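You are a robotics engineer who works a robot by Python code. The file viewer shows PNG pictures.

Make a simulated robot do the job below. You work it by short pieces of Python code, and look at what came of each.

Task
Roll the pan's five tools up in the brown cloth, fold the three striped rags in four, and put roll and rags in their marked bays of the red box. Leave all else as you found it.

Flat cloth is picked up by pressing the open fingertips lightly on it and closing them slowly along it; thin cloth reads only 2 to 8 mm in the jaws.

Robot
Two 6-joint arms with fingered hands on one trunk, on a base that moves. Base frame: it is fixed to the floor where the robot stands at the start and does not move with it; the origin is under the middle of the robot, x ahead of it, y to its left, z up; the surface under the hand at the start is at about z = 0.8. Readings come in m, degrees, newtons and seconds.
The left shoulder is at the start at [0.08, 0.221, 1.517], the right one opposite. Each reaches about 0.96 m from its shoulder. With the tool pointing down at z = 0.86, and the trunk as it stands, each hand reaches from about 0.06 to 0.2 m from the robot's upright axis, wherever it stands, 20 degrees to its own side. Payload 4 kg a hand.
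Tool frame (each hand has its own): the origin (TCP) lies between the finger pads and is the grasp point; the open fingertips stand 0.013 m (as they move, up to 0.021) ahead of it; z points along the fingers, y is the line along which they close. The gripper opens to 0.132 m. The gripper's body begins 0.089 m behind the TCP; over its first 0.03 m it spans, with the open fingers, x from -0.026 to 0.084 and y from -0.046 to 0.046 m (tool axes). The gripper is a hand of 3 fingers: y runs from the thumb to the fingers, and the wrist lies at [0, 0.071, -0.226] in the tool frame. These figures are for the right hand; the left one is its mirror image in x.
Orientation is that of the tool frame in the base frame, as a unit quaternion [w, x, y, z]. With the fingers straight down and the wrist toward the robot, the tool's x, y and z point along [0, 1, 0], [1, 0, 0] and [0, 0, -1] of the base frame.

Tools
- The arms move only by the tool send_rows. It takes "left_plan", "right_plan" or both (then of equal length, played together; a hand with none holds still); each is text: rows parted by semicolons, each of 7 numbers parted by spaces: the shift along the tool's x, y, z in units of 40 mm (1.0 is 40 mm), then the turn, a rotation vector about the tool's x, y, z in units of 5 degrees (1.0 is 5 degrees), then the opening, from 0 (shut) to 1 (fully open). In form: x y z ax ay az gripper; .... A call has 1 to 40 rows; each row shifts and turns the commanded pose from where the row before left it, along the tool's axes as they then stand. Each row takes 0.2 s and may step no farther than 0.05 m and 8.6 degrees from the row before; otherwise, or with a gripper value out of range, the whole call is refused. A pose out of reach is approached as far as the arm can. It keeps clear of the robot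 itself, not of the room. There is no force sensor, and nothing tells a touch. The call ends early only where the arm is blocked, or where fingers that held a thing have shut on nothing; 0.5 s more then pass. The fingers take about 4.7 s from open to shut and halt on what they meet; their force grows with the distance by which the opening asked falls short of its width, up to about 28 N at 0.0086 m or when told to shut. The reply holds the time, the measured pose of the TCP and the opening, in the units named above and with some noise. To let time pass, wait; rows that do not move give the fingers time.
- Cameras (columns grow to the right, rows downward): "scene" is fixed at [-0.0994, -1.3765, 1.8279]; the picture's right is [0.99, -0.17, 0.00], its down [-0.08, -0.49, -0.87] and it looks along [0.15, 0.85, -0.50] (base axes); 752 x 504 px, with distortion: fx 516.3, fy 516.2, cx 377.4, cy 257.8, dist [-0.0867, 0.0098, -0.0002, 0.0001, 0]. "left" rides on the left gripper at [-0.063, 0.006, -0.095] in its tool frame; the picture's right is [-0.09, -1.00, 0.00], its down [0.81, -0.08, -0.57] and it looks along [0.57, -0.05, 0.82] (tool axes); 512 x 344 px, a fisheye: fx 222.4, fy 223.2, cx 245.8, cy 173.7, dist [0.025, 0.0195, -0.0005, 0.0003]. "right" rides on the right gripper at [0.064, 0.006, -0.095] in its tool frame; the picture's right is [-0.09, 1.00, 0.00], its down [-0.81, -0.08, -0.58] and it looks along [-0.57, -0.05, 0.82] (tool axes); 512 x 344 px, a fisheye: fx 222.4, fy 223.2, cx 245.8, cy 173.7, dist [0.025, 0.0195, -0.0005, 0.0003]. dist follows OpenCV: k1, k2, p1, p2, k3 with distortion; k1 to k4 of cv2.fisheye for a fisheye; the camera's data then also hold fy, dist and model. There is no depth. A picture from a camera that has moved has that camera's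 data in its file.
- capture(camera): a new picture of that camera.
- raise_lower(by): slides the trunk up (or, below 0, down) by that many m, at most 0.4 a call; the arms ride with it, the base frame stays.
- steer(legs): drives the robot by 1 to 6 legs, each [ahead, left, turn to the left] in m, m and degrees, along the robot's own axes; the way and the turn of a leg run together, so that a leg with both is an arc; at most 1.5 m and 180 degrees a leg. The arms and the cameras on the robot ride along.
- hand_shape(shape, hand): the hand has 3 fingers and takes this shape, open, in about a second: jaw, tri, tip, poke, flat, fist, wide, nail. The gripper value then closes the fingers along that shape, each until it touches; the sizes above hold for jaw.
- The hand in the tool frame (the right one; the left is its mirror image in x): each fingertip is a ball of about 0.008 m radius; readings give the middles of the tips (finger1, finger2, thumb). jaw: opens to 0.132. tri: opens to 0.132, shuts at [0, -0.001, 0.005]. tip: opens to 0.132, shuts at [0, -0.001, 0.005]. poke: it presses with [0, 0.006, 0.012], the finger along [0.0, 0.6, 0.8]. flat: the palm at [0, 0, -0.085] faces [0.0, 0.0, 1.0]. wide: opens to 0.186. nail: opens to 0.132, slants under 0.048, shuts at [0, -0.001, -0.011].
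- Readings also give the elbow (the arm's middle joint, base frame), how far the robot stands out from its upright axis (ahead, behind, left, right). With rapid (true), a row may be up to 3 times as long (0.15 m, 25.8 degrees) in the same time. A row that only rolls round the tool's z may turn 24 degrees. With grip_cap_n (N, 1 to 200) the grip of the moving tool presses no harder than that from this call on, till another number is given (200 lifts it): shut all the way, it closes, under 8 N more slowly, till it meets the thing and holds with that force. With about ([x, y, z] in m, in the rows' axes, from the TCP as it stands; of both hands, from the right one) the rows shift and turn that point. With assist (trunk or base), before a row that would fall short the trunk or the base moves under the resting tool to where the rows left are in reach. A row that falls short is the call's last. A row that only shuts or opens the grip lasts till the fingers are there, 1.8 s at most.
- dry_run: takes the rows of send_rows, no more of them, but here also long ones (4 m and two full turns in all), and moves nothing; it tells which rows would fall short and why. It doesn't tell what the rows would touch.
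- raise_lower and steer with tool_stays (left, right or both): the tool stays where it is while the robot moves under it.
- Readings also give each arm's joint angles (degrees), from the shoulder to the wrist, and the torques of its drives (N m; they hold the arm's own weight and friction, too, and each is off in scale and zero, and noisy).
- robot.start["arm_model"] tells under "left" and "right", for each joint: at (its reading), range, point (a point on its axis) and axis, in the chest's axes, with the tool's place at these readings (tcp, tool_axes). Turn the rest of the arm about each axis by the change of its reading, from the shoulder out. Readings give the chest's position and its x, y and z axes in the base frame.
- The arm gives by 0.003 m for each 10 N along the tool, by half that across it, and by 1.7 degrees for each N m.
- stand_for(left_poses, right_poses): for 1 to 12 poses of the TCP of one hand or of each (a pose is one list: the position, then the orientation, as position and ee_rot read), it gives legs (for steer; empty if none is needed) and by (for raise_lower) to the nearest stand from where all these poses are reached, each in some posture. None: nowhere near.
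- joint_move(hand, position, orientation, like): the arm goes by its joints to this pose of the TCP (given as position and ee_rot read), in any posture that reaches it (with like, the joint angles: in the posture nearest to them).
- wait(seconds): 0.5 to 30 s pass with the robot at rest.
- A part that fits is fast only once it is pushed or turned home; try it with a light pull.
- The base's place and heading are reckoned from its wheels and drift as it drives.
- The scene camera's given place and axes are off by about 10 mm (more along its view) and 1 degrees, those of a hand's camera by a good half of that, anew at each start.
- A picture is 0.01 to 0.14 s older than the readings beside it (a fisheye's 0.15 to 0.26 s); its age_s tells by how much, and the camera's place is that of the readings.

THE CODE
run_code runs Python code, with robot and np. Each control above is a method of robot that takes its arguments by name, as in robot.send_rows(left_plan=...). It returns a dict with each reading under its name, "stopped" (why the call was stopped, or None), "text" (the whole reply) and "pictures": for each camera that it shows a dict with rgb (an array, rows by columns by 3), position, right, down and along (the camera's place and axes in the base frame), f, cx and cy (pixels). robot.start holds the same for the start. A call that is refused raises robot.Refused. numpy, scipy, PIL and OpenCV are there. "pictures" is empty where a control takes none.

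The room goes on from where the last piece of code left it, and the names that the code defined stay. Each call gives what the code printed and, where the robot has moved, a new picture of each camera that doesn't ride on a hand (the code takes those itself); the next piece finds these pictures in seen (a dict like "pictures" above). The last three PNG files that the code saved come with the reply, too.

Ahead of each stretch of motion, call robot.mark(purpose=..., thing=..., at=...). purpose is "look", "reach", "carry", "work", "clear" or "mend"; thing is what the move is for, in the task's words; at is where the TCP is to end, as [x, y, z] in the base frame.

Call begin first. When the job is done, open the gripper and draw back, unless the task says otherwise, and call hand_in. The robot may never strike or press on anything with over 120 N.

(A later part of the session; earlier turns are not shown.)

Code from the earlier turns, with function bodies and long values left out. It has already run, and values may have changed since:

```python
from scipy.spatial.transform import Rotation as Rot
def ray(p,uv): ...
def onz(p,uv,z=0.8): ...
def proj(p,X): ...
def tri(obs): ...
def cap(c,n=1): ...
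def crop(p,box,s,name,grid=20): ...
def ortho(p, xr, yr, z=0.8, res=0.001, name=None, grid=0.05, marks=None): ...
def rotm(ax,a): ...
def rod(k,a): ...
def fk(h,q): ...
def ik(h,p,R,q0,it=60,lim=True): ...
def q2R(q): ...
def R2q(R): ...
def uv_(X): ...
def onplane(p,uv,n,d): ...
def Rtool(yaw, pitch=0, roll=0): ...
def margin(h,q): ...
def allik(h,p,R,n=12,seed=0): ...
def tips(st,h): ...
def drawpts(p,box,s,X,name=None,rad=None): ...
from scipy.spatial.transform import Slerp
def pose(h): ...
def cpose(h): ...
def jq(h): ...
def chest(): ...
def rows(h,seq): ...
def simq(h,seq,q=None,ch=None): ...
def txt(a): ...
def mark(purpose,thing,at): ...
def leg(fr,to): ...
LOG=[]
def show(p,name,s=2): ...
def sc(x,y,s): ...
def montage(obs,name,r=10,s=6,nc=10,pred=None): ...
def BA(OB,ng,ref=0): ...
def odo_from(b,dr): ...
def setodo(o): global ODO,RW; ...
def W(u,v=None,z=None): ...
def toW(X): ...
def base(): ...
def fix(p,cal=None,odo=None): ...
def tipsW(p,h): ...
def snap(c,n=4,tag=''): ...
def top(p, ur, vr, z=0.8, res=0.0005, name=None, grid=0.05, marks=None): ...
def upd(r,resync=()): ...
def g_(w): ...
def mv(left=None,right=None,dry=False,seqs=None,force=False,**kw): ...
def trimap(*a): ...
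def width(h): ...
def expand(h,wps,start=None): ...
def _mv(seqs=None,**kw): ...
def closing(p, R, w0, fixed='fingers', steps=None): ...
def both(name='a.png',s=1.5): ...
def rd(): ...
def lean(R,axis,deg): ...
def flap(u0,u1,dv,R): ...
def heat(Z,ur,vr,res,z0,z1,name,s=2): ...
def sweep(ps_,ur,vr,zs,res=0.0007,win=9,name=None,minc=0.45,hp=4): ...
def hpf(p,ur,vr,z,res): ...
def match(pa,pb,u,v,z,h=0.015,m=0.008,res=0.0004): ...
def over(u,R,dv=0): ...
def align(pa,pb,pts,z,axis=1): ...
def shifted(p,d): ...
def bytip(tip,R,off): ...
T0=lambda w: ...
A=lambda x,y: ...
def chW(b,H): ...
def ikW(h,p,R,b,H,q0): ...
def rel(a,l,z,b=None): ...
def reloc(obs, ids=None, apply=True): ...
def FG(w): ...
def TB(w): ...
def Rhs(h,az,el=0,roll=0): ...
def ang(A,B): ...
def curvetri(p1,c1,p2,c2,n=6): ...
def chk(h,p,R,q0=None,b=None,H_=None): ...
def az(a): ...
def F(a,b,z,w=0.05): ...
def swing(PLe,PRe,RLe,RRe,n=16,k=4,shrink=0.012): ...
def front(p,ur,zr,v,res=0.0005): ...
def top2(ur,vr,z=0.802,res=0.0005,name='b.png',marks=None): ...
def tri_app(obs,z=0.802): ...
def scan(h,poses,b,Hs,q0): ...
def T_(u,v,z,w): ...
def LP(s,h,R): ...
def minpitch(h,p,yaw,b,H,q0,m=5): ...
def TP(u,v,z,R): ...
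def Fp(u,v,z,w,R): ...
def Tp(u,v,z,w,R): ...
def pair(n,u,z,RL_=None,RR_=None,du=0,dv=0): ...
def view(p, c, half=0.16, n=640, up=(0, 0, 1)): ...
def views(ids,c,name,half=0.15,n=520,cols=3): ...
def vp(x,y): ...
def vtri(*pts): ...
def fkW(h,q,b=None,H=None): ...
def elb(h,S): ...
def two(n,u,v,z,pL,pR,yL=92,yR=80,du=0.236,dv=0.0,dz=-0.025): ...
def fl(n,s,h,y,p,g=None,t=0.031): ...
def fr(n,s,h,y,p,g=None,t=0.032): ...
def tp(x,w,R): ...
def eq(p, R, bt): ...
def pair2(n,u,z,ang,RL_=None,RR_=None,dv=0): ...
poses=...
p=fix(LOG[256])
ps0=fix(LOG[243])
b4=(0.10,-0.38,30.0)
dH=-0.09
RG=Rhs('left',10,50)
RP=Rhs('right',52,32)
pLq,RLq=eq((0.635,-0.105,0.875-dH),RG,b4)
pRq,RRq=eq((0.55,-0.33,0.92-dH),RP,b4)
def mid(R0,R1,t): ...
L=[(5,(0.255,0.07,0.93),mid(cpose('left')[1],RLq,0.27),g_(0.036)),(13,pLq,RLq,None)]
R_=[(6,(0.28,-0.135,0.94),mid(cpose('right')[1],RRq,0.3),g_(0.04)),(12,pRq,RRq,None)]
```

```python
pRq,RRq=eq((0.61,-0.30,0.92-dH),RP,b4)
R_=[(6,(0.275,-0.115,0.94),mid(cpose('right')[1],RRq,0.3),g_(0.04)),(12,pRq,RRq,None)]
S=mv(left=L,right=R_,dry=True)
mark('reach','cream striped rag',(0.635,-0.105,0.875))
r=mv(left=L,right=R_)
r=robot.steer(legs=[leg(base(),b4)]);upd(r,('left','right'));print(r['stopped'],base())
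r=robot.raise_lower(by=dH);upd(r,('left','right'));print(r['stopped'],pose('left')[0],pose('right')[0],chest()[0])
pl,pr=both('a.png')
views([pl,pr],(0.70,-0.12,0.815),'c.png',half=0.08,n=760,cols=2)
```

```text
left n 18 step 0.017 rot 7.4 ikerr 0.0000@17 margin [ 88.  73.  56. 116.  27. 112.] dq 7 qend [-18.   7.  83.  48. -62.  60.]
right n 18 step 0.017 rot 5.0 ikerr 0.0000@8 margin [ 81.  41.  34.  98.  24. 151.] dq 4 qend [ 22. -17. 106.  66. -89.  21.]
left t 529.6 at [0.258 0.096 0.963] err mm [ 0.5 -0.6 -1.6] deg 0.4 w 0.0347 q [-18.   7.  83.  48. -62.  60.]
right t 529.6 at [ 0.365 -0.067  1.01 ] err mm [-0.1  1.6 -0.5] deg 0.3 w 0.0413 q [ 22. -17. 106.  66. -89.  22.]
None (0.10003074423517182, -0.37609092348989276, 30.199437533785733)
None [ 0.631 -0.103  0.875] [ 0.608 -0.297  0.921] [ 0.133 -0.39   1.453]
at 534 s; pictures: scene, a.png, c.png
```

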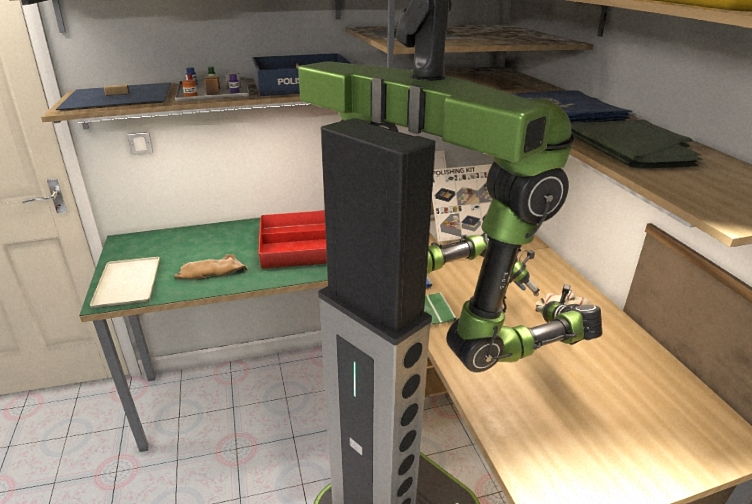

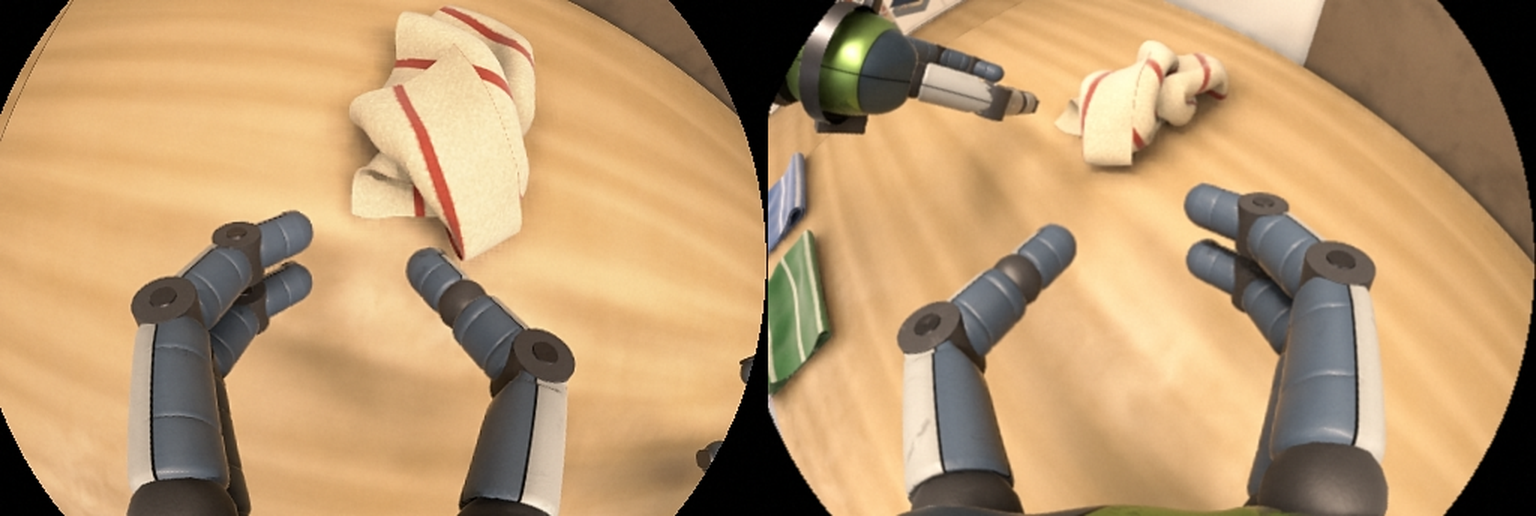

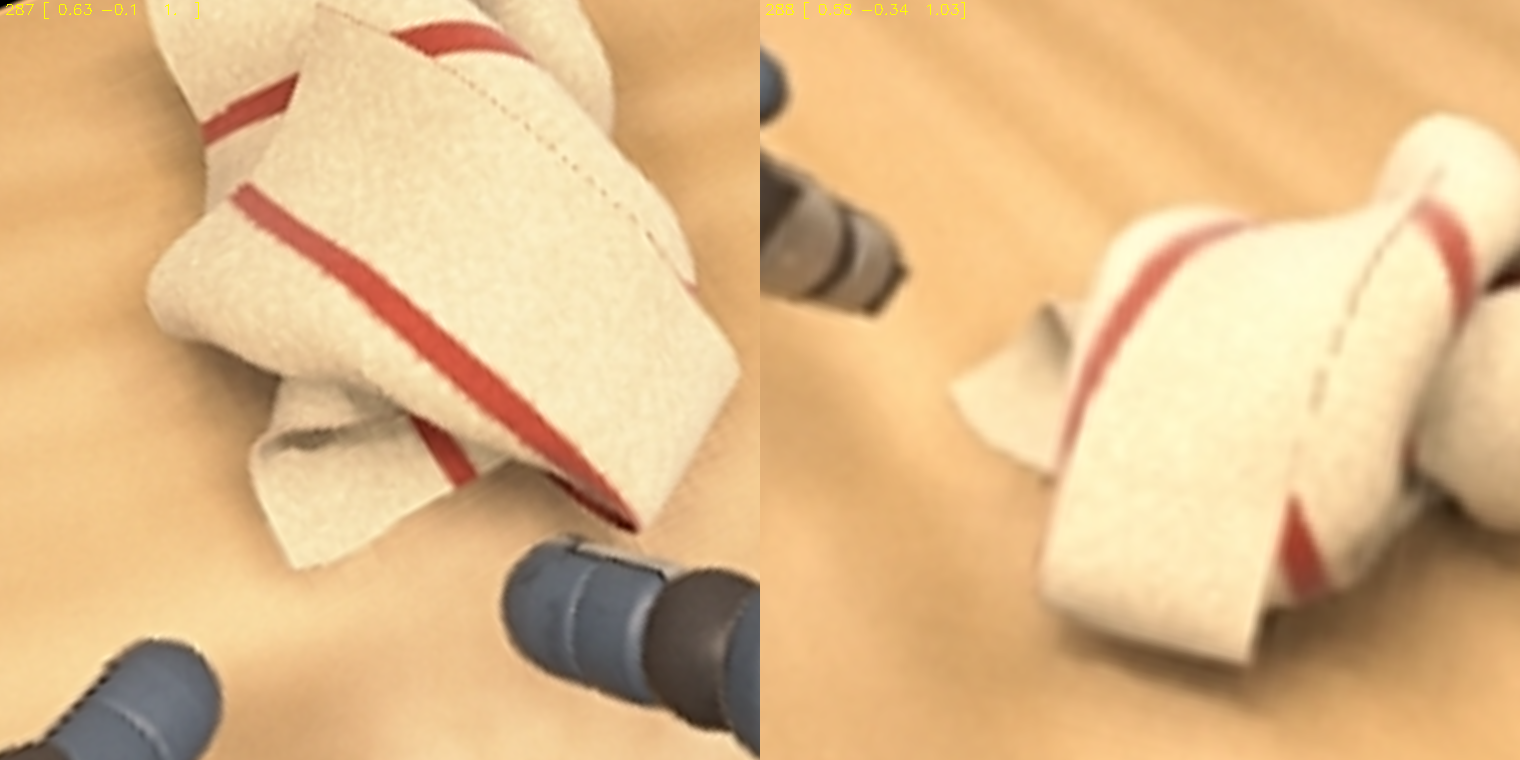

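```python
print('A',vtri((296,567),(950,390)))
c1=[vp(*q)[1] for q in [(296,567),(268,515),(249,470),(256,440),(300,428),(350,422)]]
c2=[vp(*q)[1] for q in [(950,390),(985,363),(1020,340),(1035,315),(1046,303),(1058,320),(1068,345)]]
X=curvetri(pl,c1,pr,c2,9)
print('loopcorner',vtri((638,530),(1042,598)),vtri((740,370),(1250,665)))
views([pl,pr],(0.76,-0.14,0.83),'c.png',half=0.12,n=760,cols=2)
top(pl,(0.62,0.80),(-0.2,-0.04),0.806,0.0002,'b.png',0.02);
```

```text
A (array([ 0.667, -0.094,  0.806]), [[-0.2, 0.4], [0.2, -0.2]])
[234.9 141.9] [ 0.667 -0.094  0.806] err 0.1 3
[234.8 135. ] [ 0.673 -0.093  0.807] err 0.0 20
[234.7 128.1] [ 0.679 -0.091  0.808] err 0.1 37
[235.2 121.2] [ 0.685 -0.09   0.809] err 0.0 55
[237.2 114.8] [ 0.689 -0.09   0.815] err 0.0 75
[242.4 111.6] [ 0.692 -0.094  0.818] err 0.0 94
[249.1 113.1] [ 0.691 -0.1    0.821] err 0.9 101
[255.7 115.4] [ 0.689 -0.105  0.825] err 1.1 101
[262.1 117.9] [ 0.686 -0.111  0.83 ] err 1.3 100
loopcorner (array([ 0.657, -0.163,  0.811]), [[0.1, -0.2], [-0.1, 0.1]]) (array([ 0.683, -0.195,  0.813]), [[-0.4, 0.8], [0.5, -0.4]])
at 534 s; pictures: c.png, b.png
```

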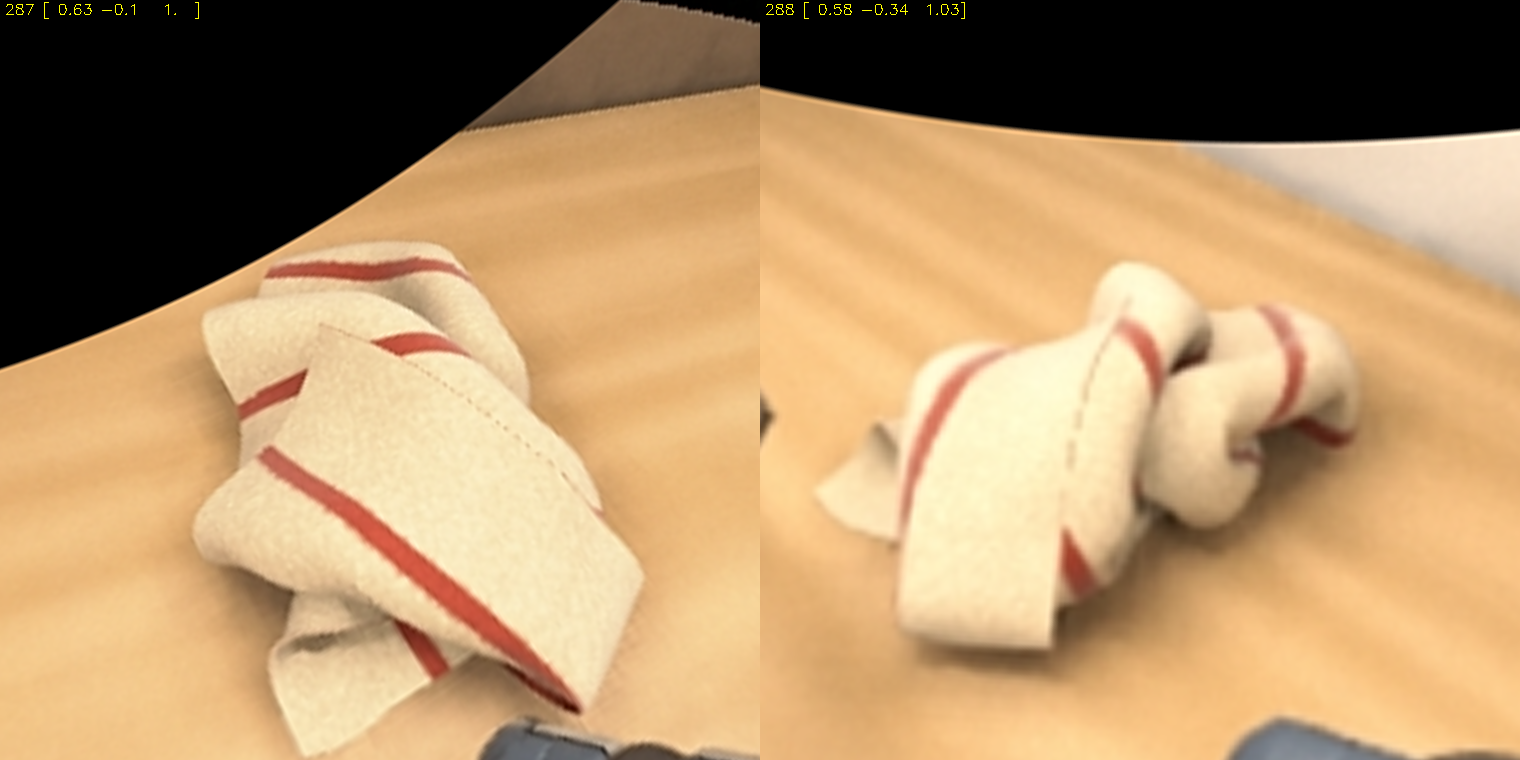

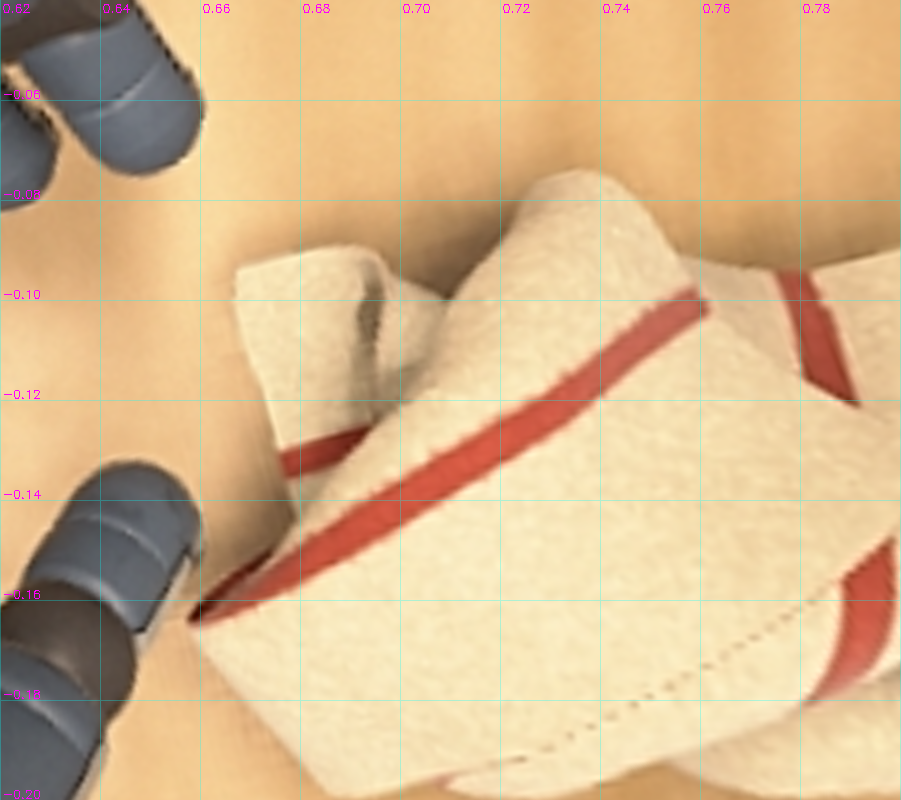

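```python
RG=Rhs('left',-20,65);w0=0.022
th=np.array([0.6825,-0.1065,0.8135])
L=[(7,Tp(*(th-0.03*RG[:,2]),w0,RG),RG,g_(w0)),(5,Tp(*th,w0,RG),RG,None)]
S=mv(left=L,dry=True)
mark('reach','cream striped rag',L[-1][1])
r=mv(left=L);rd()
pl,pr=both('a.png')
views([pl,pr],(0.688,-0.095,0.812),'c.png',half=0.05,n=760,cols=2)
```

```text
DRY: ['left hand would fall short: row 11 (row 11: the arm is stretched; short by 0.004 m and 0.0 degrees; the last pose is in reach with the trunk moved by -0.15 m; with assist the robot looks for a place from which the rows are in reach)']
left n 12 step 0.010 rot 4.8 ikerr 0.0088@11 margin [ 90.  76.  12. 115.  29. 114.] dq 13 qend [-14.  46.  17.  47. -77.  28.]
DRY: ['left hand would fall short: row 11 (row 11: the arm is stretched; short by 0.004 m and 0.0 degrees; the last pose is in reach with the trunk moved by -0.15 m; with assist the robot looks for a place from which the rows are in reach)']
Traceback (most recent call last):
  File "code262", line 6, in <module>
    r=mv(left=L);rd()
  File "code17", line 11, in mv
    if not dry and not force: raise RuntimeError('dry run')
                              ^^^^^^^^^^^^^^^^^^^^^^^^^^^^^
RuntimeError: dry run
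at 534 s; pictures: scene
```

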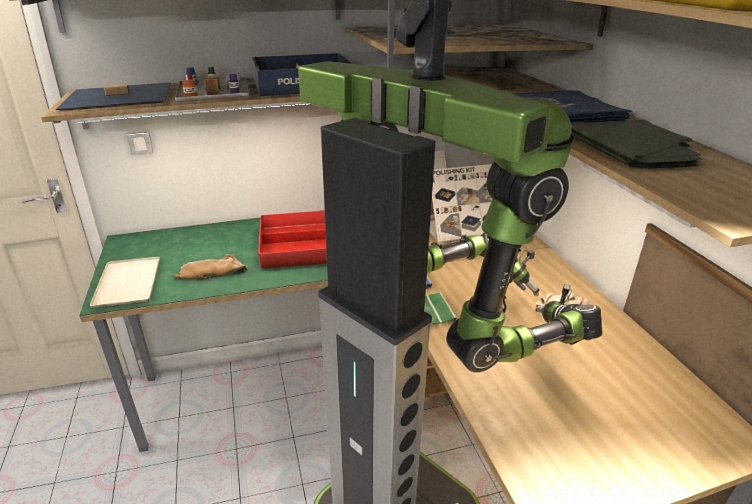

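```python
mark('reach','cream striped rag',Tp(*th,w0,RG))
r=mv(left=[(7,Tp(*(th-0.03*RG[:,2]+[0,0,0.04]),w0,RG),RG,g_(w0))])
r=robot.raise_lower(by=-0.04);upd(r,('left','right'));print(r['stopped'],pose('left')[0],pose('right')[0],chest()[0])
pl,pr=both('a.png')
views([pl,pr],(0.688,-0.095,0.812),'c.png',half=0.05,n=760,cols=2)
rd()
```

```text
left t 536.1 at [ 0.676 -0.082  0.883] err mm [ 0.4  0.4 -1.2] deg 0.1 w 0.023 q [-14.  33.  51.  45. -93.  43.]
None [ 0.676 -0.083  0.844] [ 0.608 -0.297  0.88 ] [ 0.134 -0.39   1.413]
left tipsW [[0.6945, -0.0697, 0.8447], [0.6737, -0.0619, 0.8345], [0.6706, -0.1019, 0.8398]] tool [[-0.0122, 0.0186, 0.0049], [0.0123, 0.0188, 0.0046], [0.0002, -0.0198, 0.0044]] tq [0.24, 18.45, -0.45, 6.78, 0.55, 0.07, -0.12]
right tipsW [[0.637, -0.3056, 0.8877], [0.6296, -0.315, 0.8681], [0.5873, -0.2765, 0.8779]] tool [[0.0119, 0.0281, 0.005], [-0.011, 0.028, 0.0053], [-0.0004, -0.029, 0.0039]] tq [3.61, 3.65, 0.2, 5.85, 0.59, -0.31, -0.12]
at 537 s; pictures: scene, a.png, c.png
```

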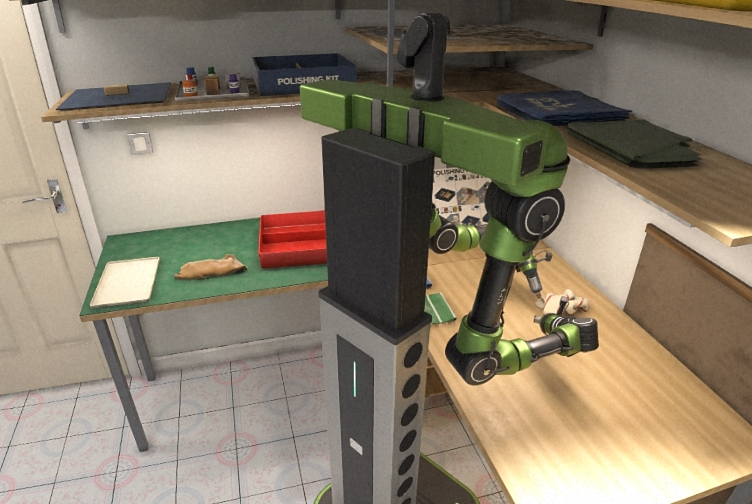

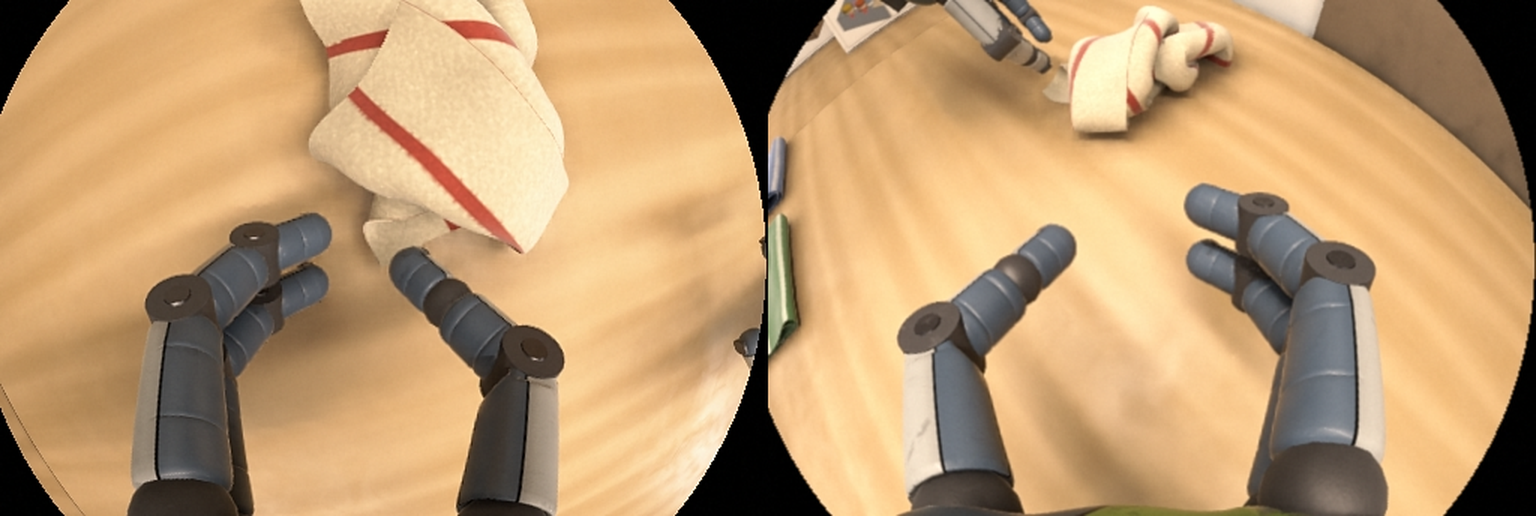

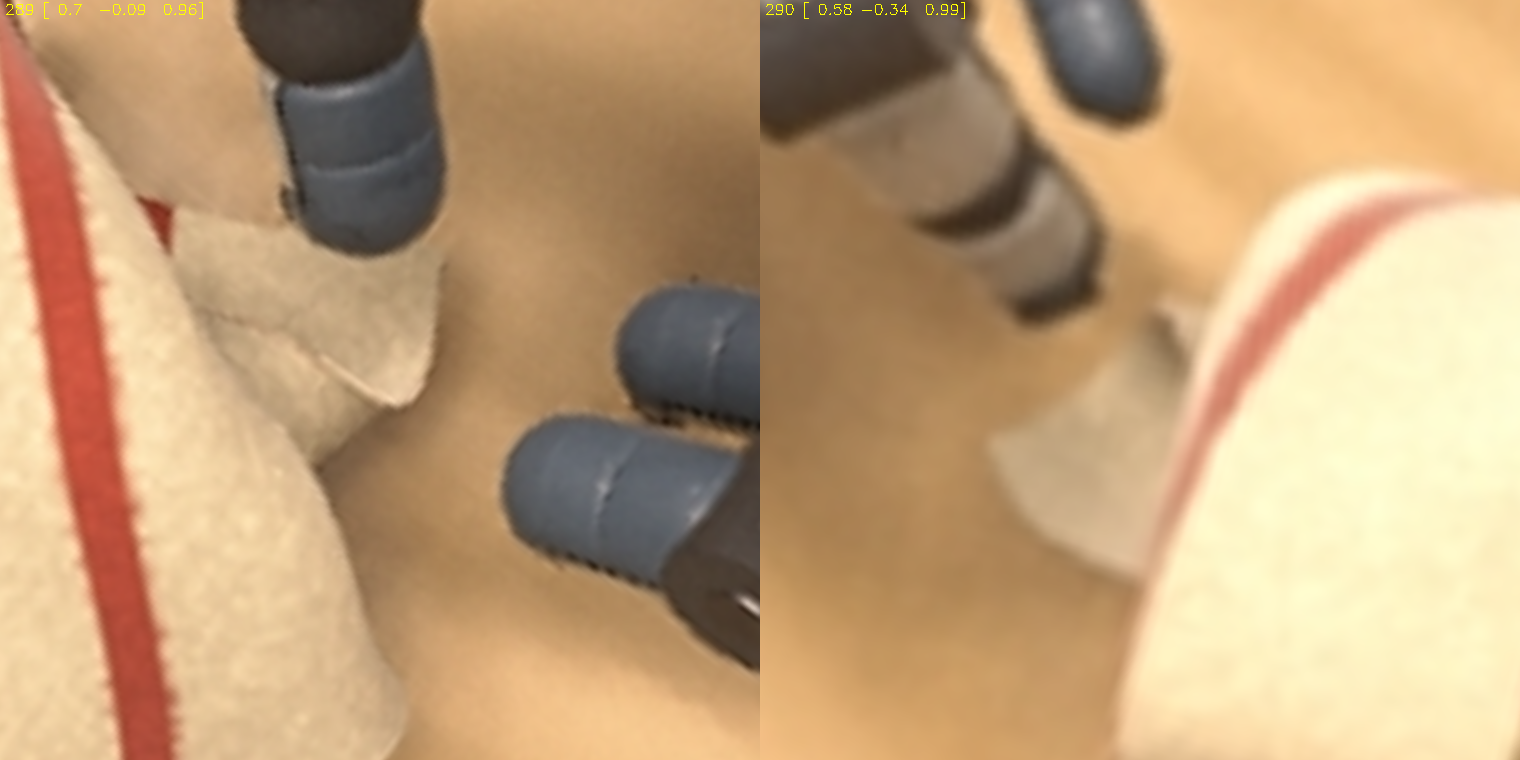

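```python
c289=[vp(*q)[1] for q in [(441,262),(436,330),(425,380),(402,406),(360,385),(320,355),(265,330),(210,312)]]
print('apex',vtri((402,406),(1162,297)),'corner',vtri((443,250),(990,440)))
p289=pl
views([287,289,250,252],(0.688,-0.10,0.812),'b.png',half=0.04,n=600,cols=2)
```

```text
apex (array([ 0.692, -0.091,  0.822]), [[0.3, -1.4], [-0.7, 0.2]]) corner (array([ 0.668, -0.093,  0.807]), [[-0.0, 0.2], [0.1, -0.0]])
at 537 s; pictures: b.png
```

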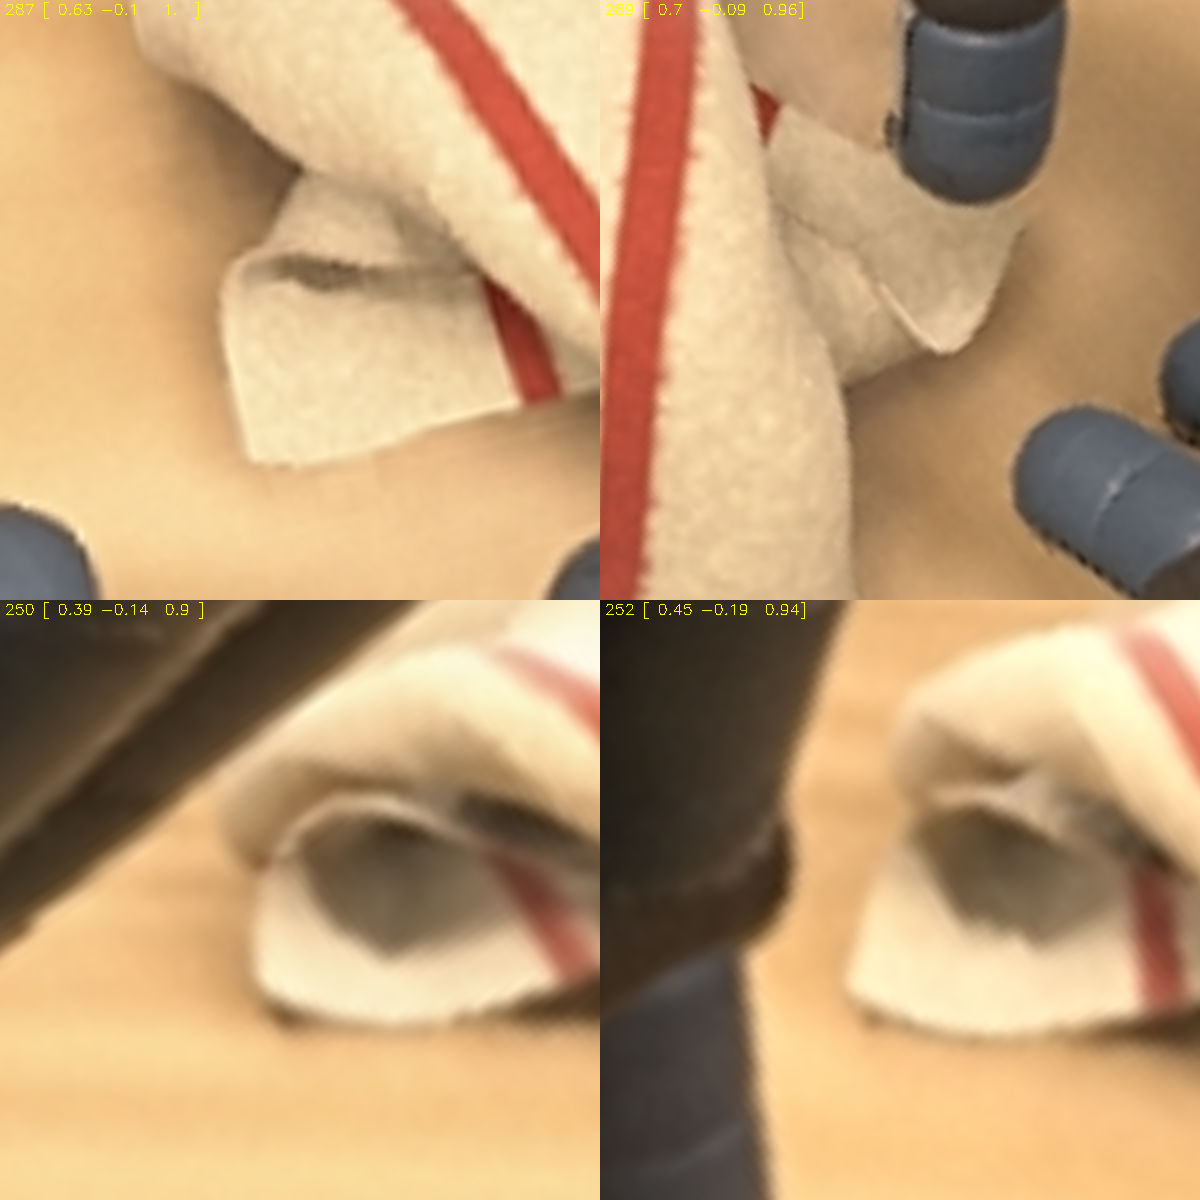

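```python
RG=Rhs('left',-18,70)
th=np.array([0.681,-0.1065,0.8122])
L=[(5,Tp(*th,w0,RG),RG,None)]
mark('reach','cream striped rag',L[-1][1])
r=mv(left=L);rd()
pl,pr=both('a.png')
views([pl,pr],(0.688,-0.095,0.812),'c.png',half=0.05,n=760,cols=2)
```

```text
left t 539.0 at [ 0.686 -0.086  0.818] err mm [0.2 1.  1.5] deg 0.3 w 0.0234 q [-16.  40.  35.  43. -86.  43.]
left tipsW [[0.7043, -0.0725, 0.8172], [0.6823, -0.0664, 0.8091], [0.6812, -0.1053, 0.8132]] tool [[-0.0122, 0.0186, 0.0049], [0.012, 0.0175, 0.0047], [0.0002, -0.0198, 0.0044]] tq [-1.1, 17.72, -0.38, 4.55, 0.44, -0.12, -0.06]
right tipsW [[0.6366, -0.3056, 0.8874], [0.6292, -0.3149, 0.8679], [0.5869, -0.2765, 0.8776]] tool [[0.0119, 0.0281, 0.005], [-0.011, 0.028, 0.0053], [-0.0004, -0.029, 0.0039]] tq [2.35, 5.33, -0.03, 6.19, 0.52, -0.25, -0.14]
at 539 s; pictures: scene, a.png, c.png
```

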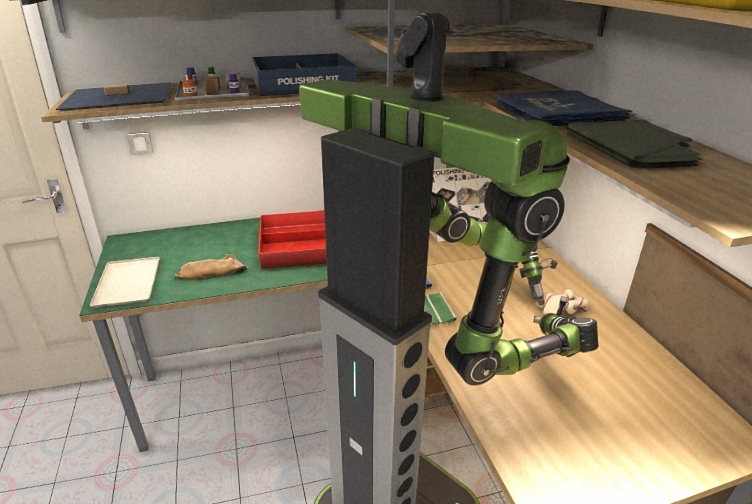

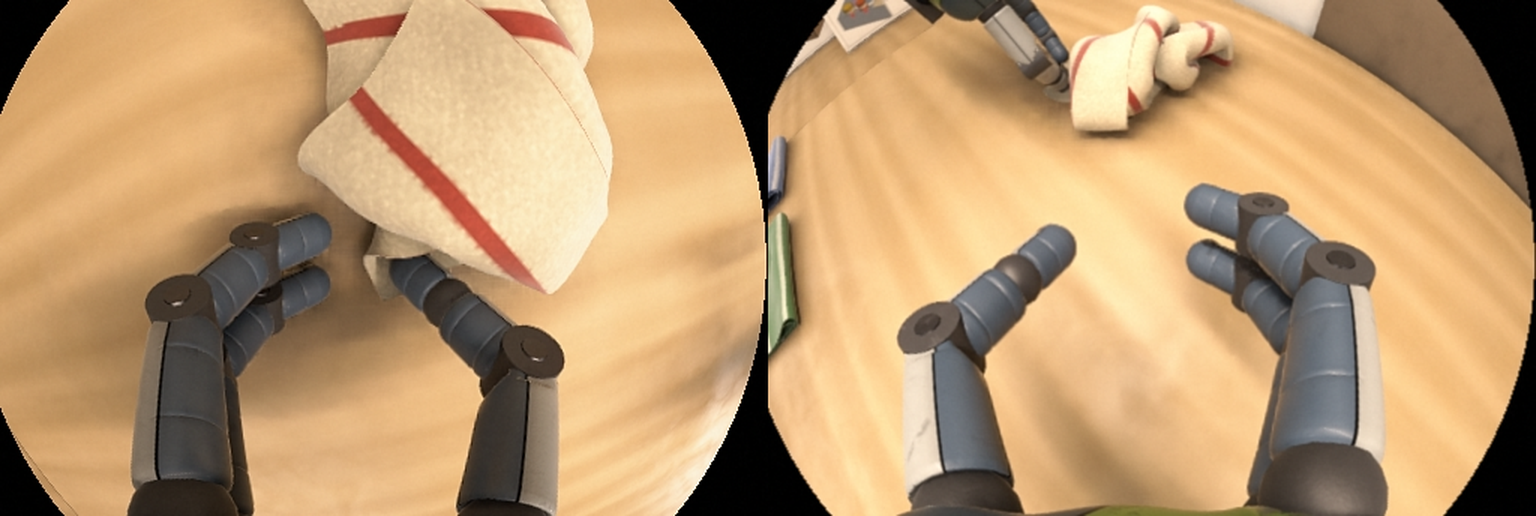

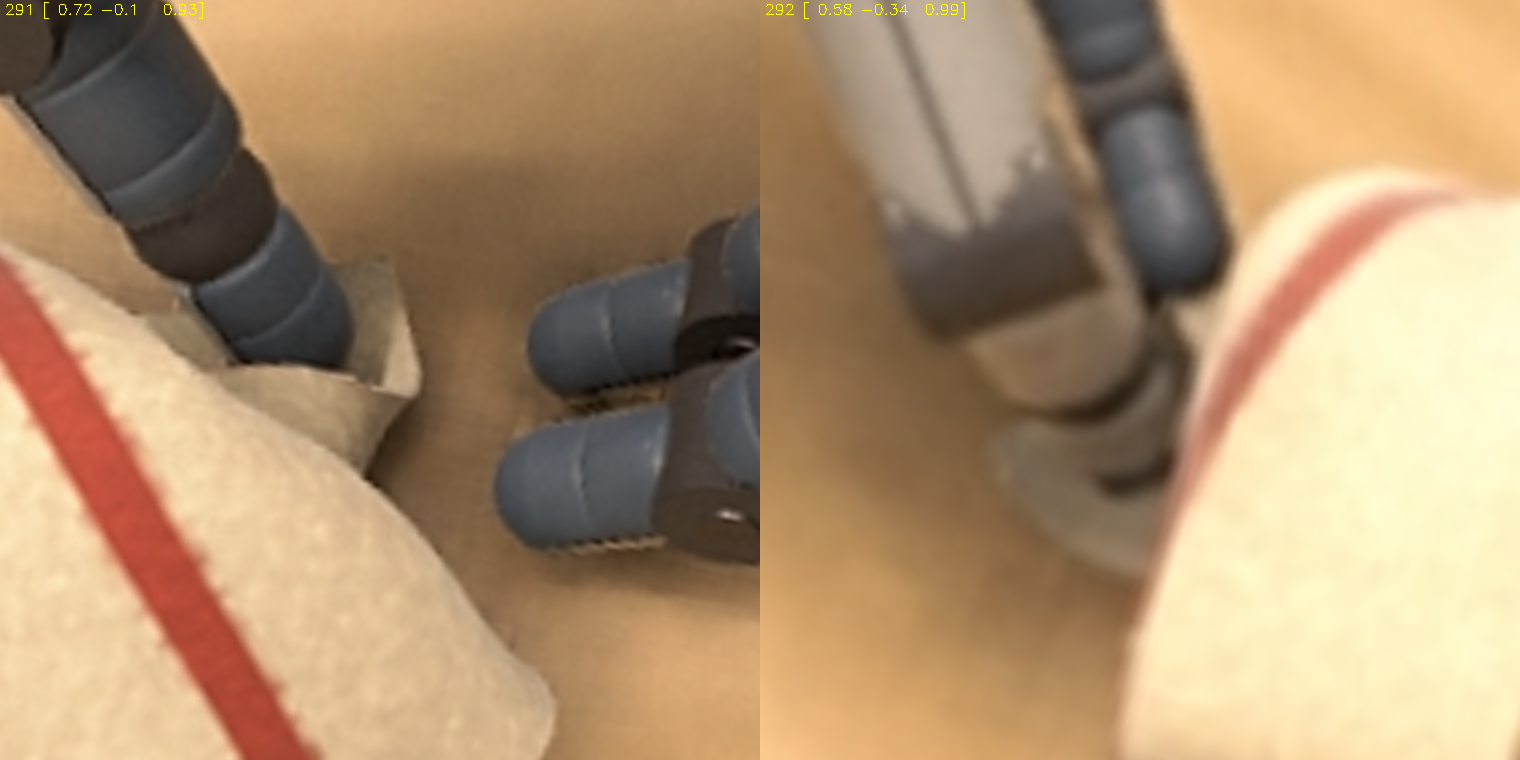

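```python
L=[(7,Tp(0.6825,-0.1035,0.8130,0.0,RG),RG,0.0),(2,None,None,0.0)]
r=mv(left=L,grip_cap_n=24);rd()
pl,pr=both('a.png')
views([pl,pr],(0.688,-0.095,0.812),'c.png',half=0.05,n=760,cols=2)
```

```text
left t 542.5 at [ 0.684 -0.095  0.816] err mm [ 0.1 -0.1 -0.7] deg 0.2 w 0.0 q [-16.  39.  37.  43. -87.  44.]
left tipsW [[0.6981, -0.0943, 0.8141], [0.6756, -0.0873, 0.8084], [0.6837, -0.0981, 0.8137]] tool [[-0.0118, 0.0046, 0.0064], [0.0123, 0.0043, 0.0037], [0.0001, -0.0035, 0.0025]] tq [0.05, 19.52, -0.42, 7.09, 0.57, -0.08, -0.1]
right tipsW [[0.637, -0.3057, 0.8873], [0.6296, -0.3151, 0.8677], [0.5873, -0.2766, 0.8775]] tool [[0.0119, 0.0281, 0.005], [-0.011, 0.028, 0.0053], [-0.0004, -0.029, 0.0039]] tq [2.51, 4.48, 0.11, 5.87, 0.48, -0.3, -0.17]
at 543 s; pictures: scene, a.png, c.png
```

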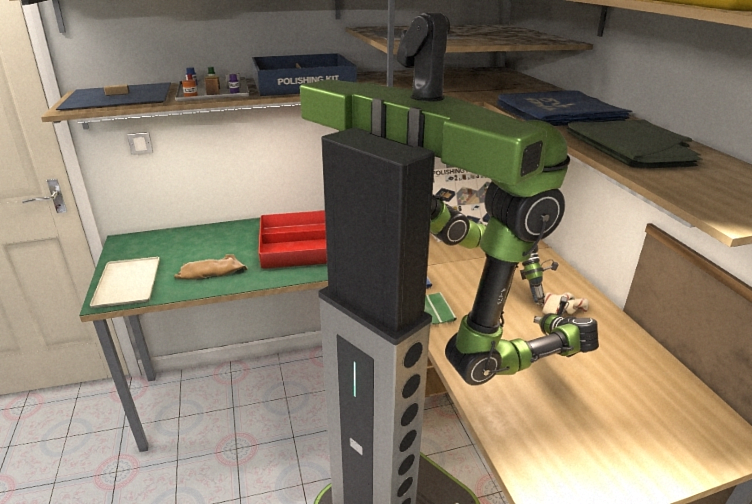

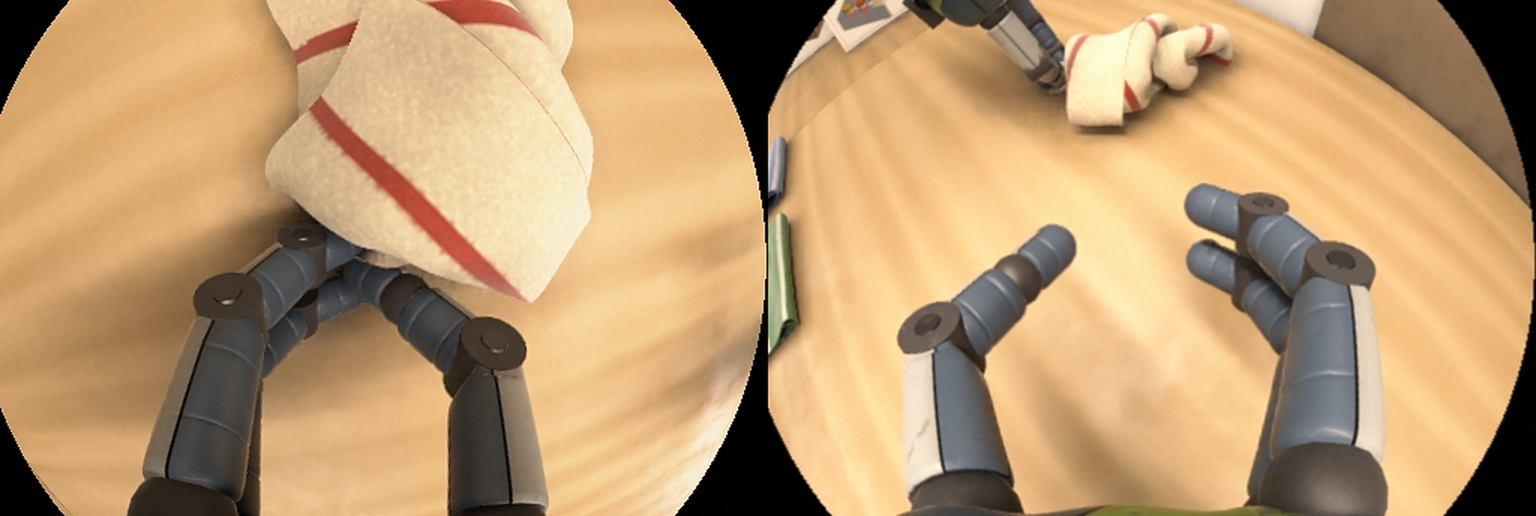

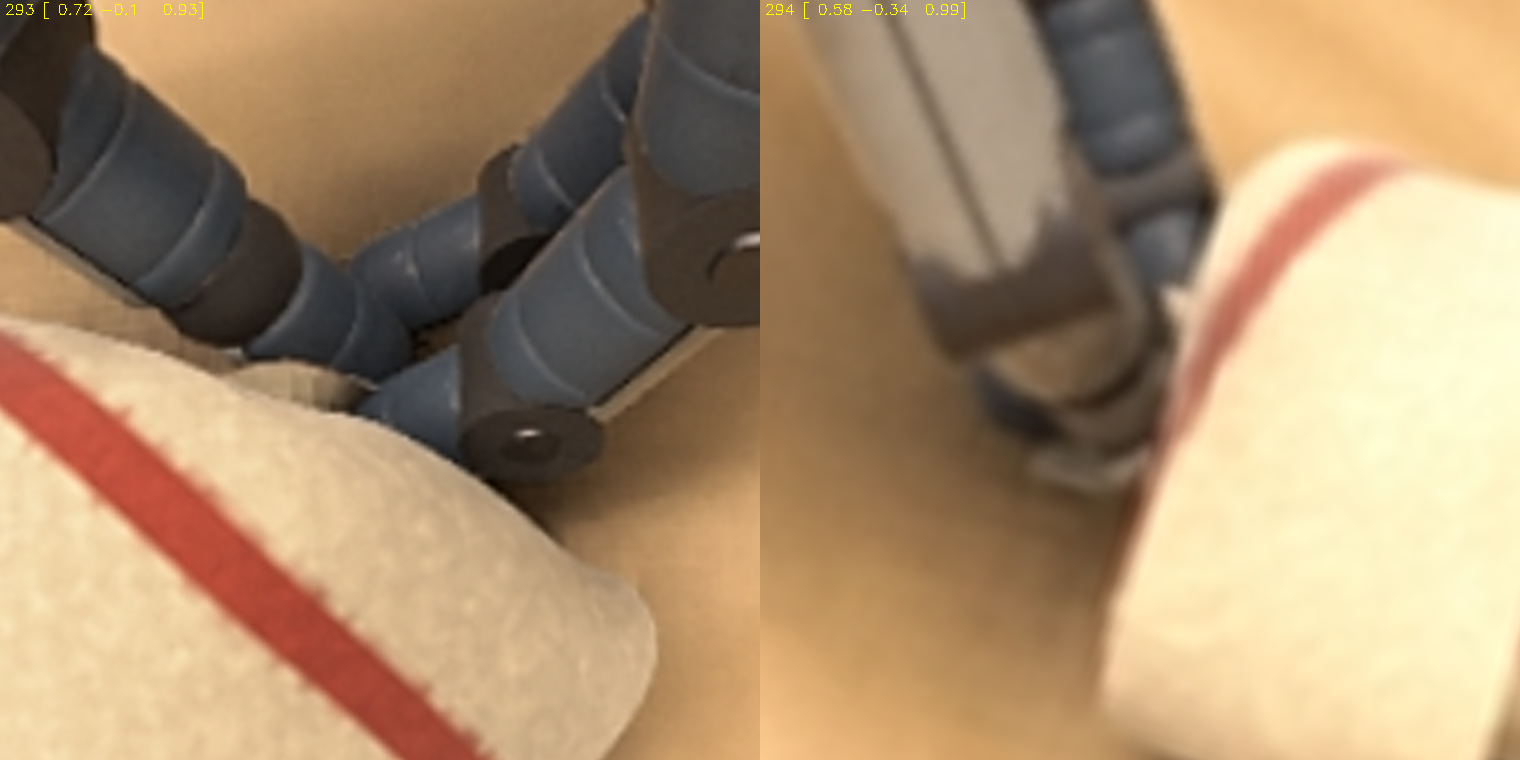

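```python
P,R=cpose('left')
L=[(7,P+[-0.04,0.012,0.04],None,None)]
mark('work','cream striped rag',L[-1][1])
r=mv(left=L);rd()
pl,pr=both('a.png')
views([pl,pr],P+[-0.03,0.0,0.03],'c.png',half=0.06,n=760,cols=2)
```

```text
left t 544.4 at [ 0.644 -0.082  0.856] err mm [-0.4  0.2 -1.1] deg 0.2 w 0.0 q [-14.  28.  63.  43. -99.  52.]
left tipsW [[0.6577, -0.082, 0.8537], [0.6352, -0.075, 0.848], [0.6432, -0.0858, 0.8533]] tool [[-0.0118, 0.0046, 0.0064], [0.0123, 0.0043, 0.0037], [0.0001, -0.0035, 0.0025]] tq [0.38, 17.22, -0.39, 7.62, 0.62, -0.12, 0.0]
right tipsW [[0.6369, -0.3057, 0.8873], [0.6295, -0.3151, 0.8677], [0.5872, -0.2765, 0.8775]] tool [[0.0119, 0.0281, 0.005], [-0.011, 0.028, 0.0053], [-0.0004, -0.029, 0.0039]] tq [2.92, 4.87, 0.56, 5.96, 0.52, -0.27, -0.17]
at 545 s; pictures: scene, a.png, c.png
```

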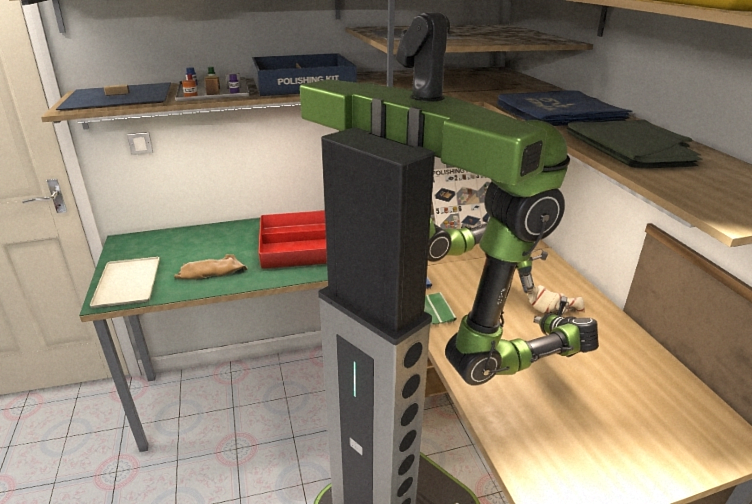

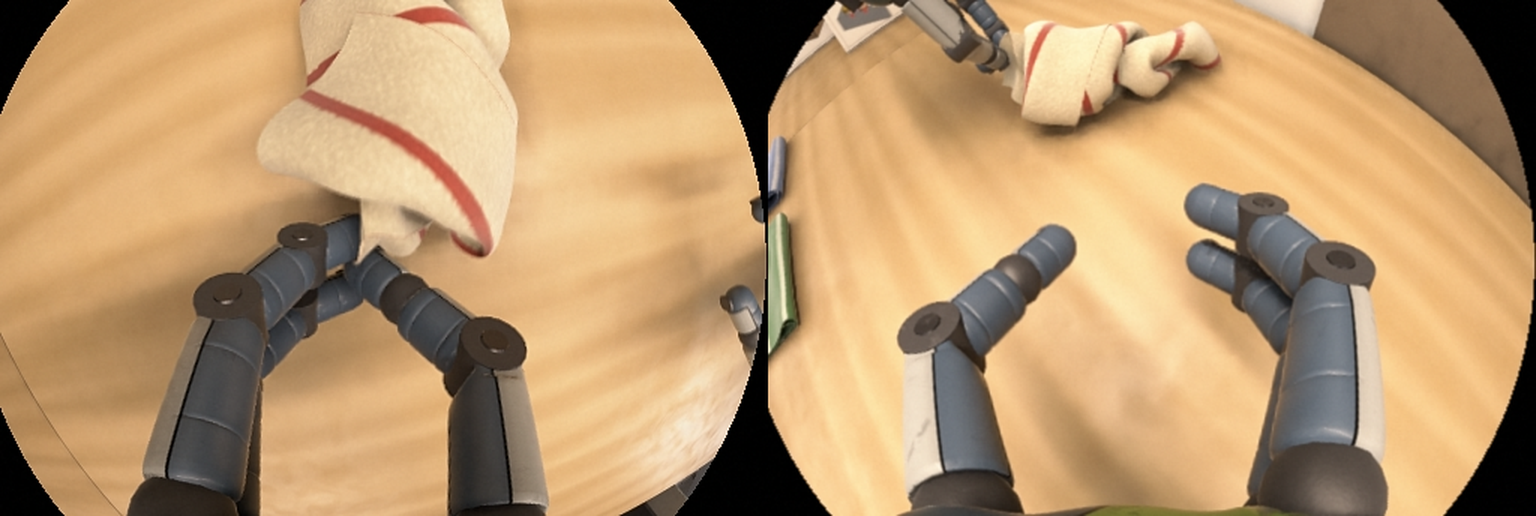

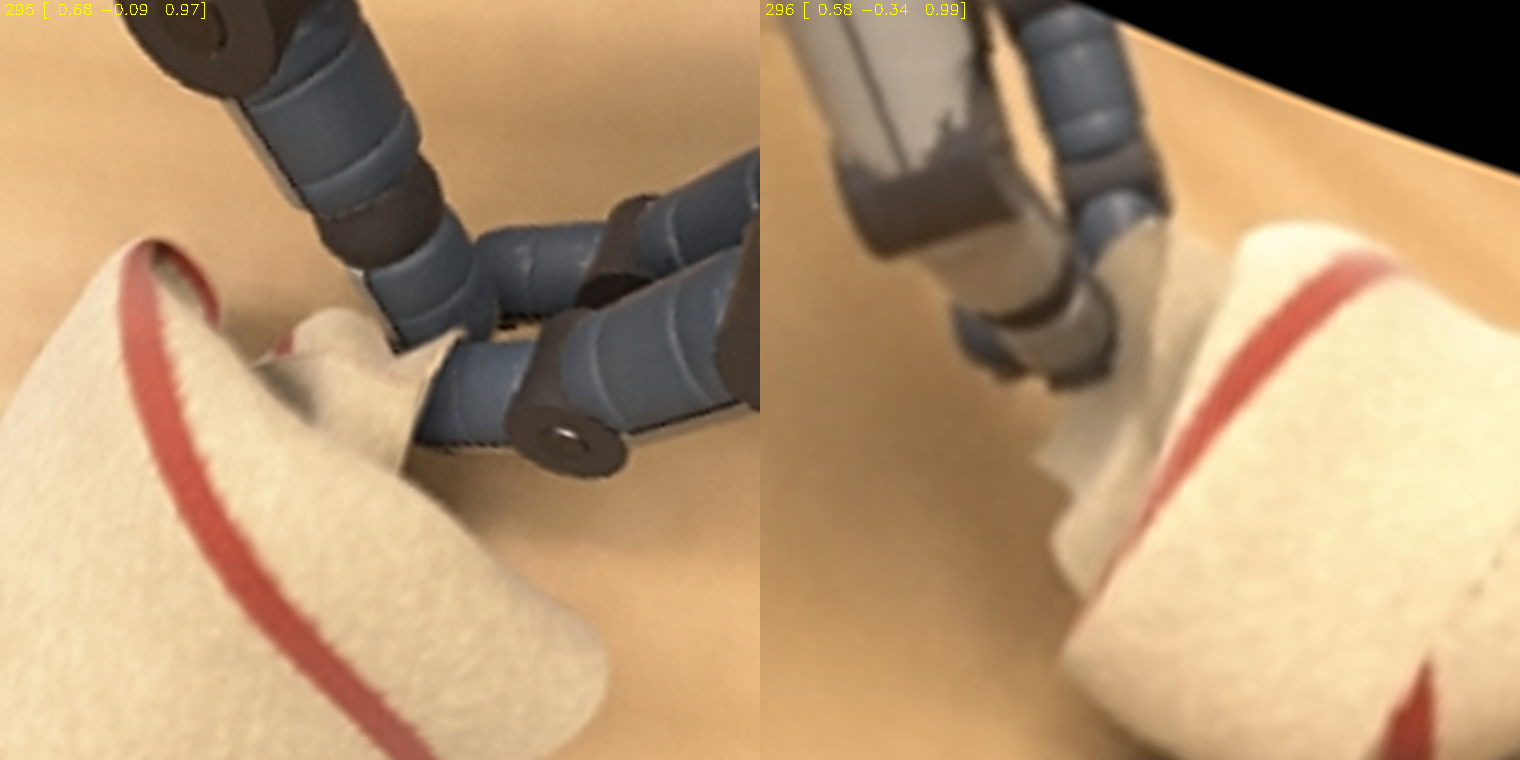

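```python
mark('work','cream striped rag',(0.55,-0.12,1.18))
r=robot.raise_lower(by=0.15);upd(r,('left','right'));print(r['stopped'],pose('left')[0],pose('right')[0],chest()[0])
pl,pr=both('a.png')
L=[(8,(0.60,-0.10,1.10),Rtool(62,45,-8),None),(8,(0.56,-0.12,1.19),Rtool(62,75),None)]
S=mv(left=L,dry=True)
```

```text
None [ 0.645 -0.082  1.005] [ 0.608 -0.297  1.03 ] [ 0.134 -0.389  1.563]
left n 16 step 0.015 rot 5.8 ikerr 0.0000@1 margin [ 57.  77.  41. 126.   8. 103.] dq 6 qend [ -50.   11.  105.  -36. -107.   69.]
at 548 s; pictures: scene, a.png
```

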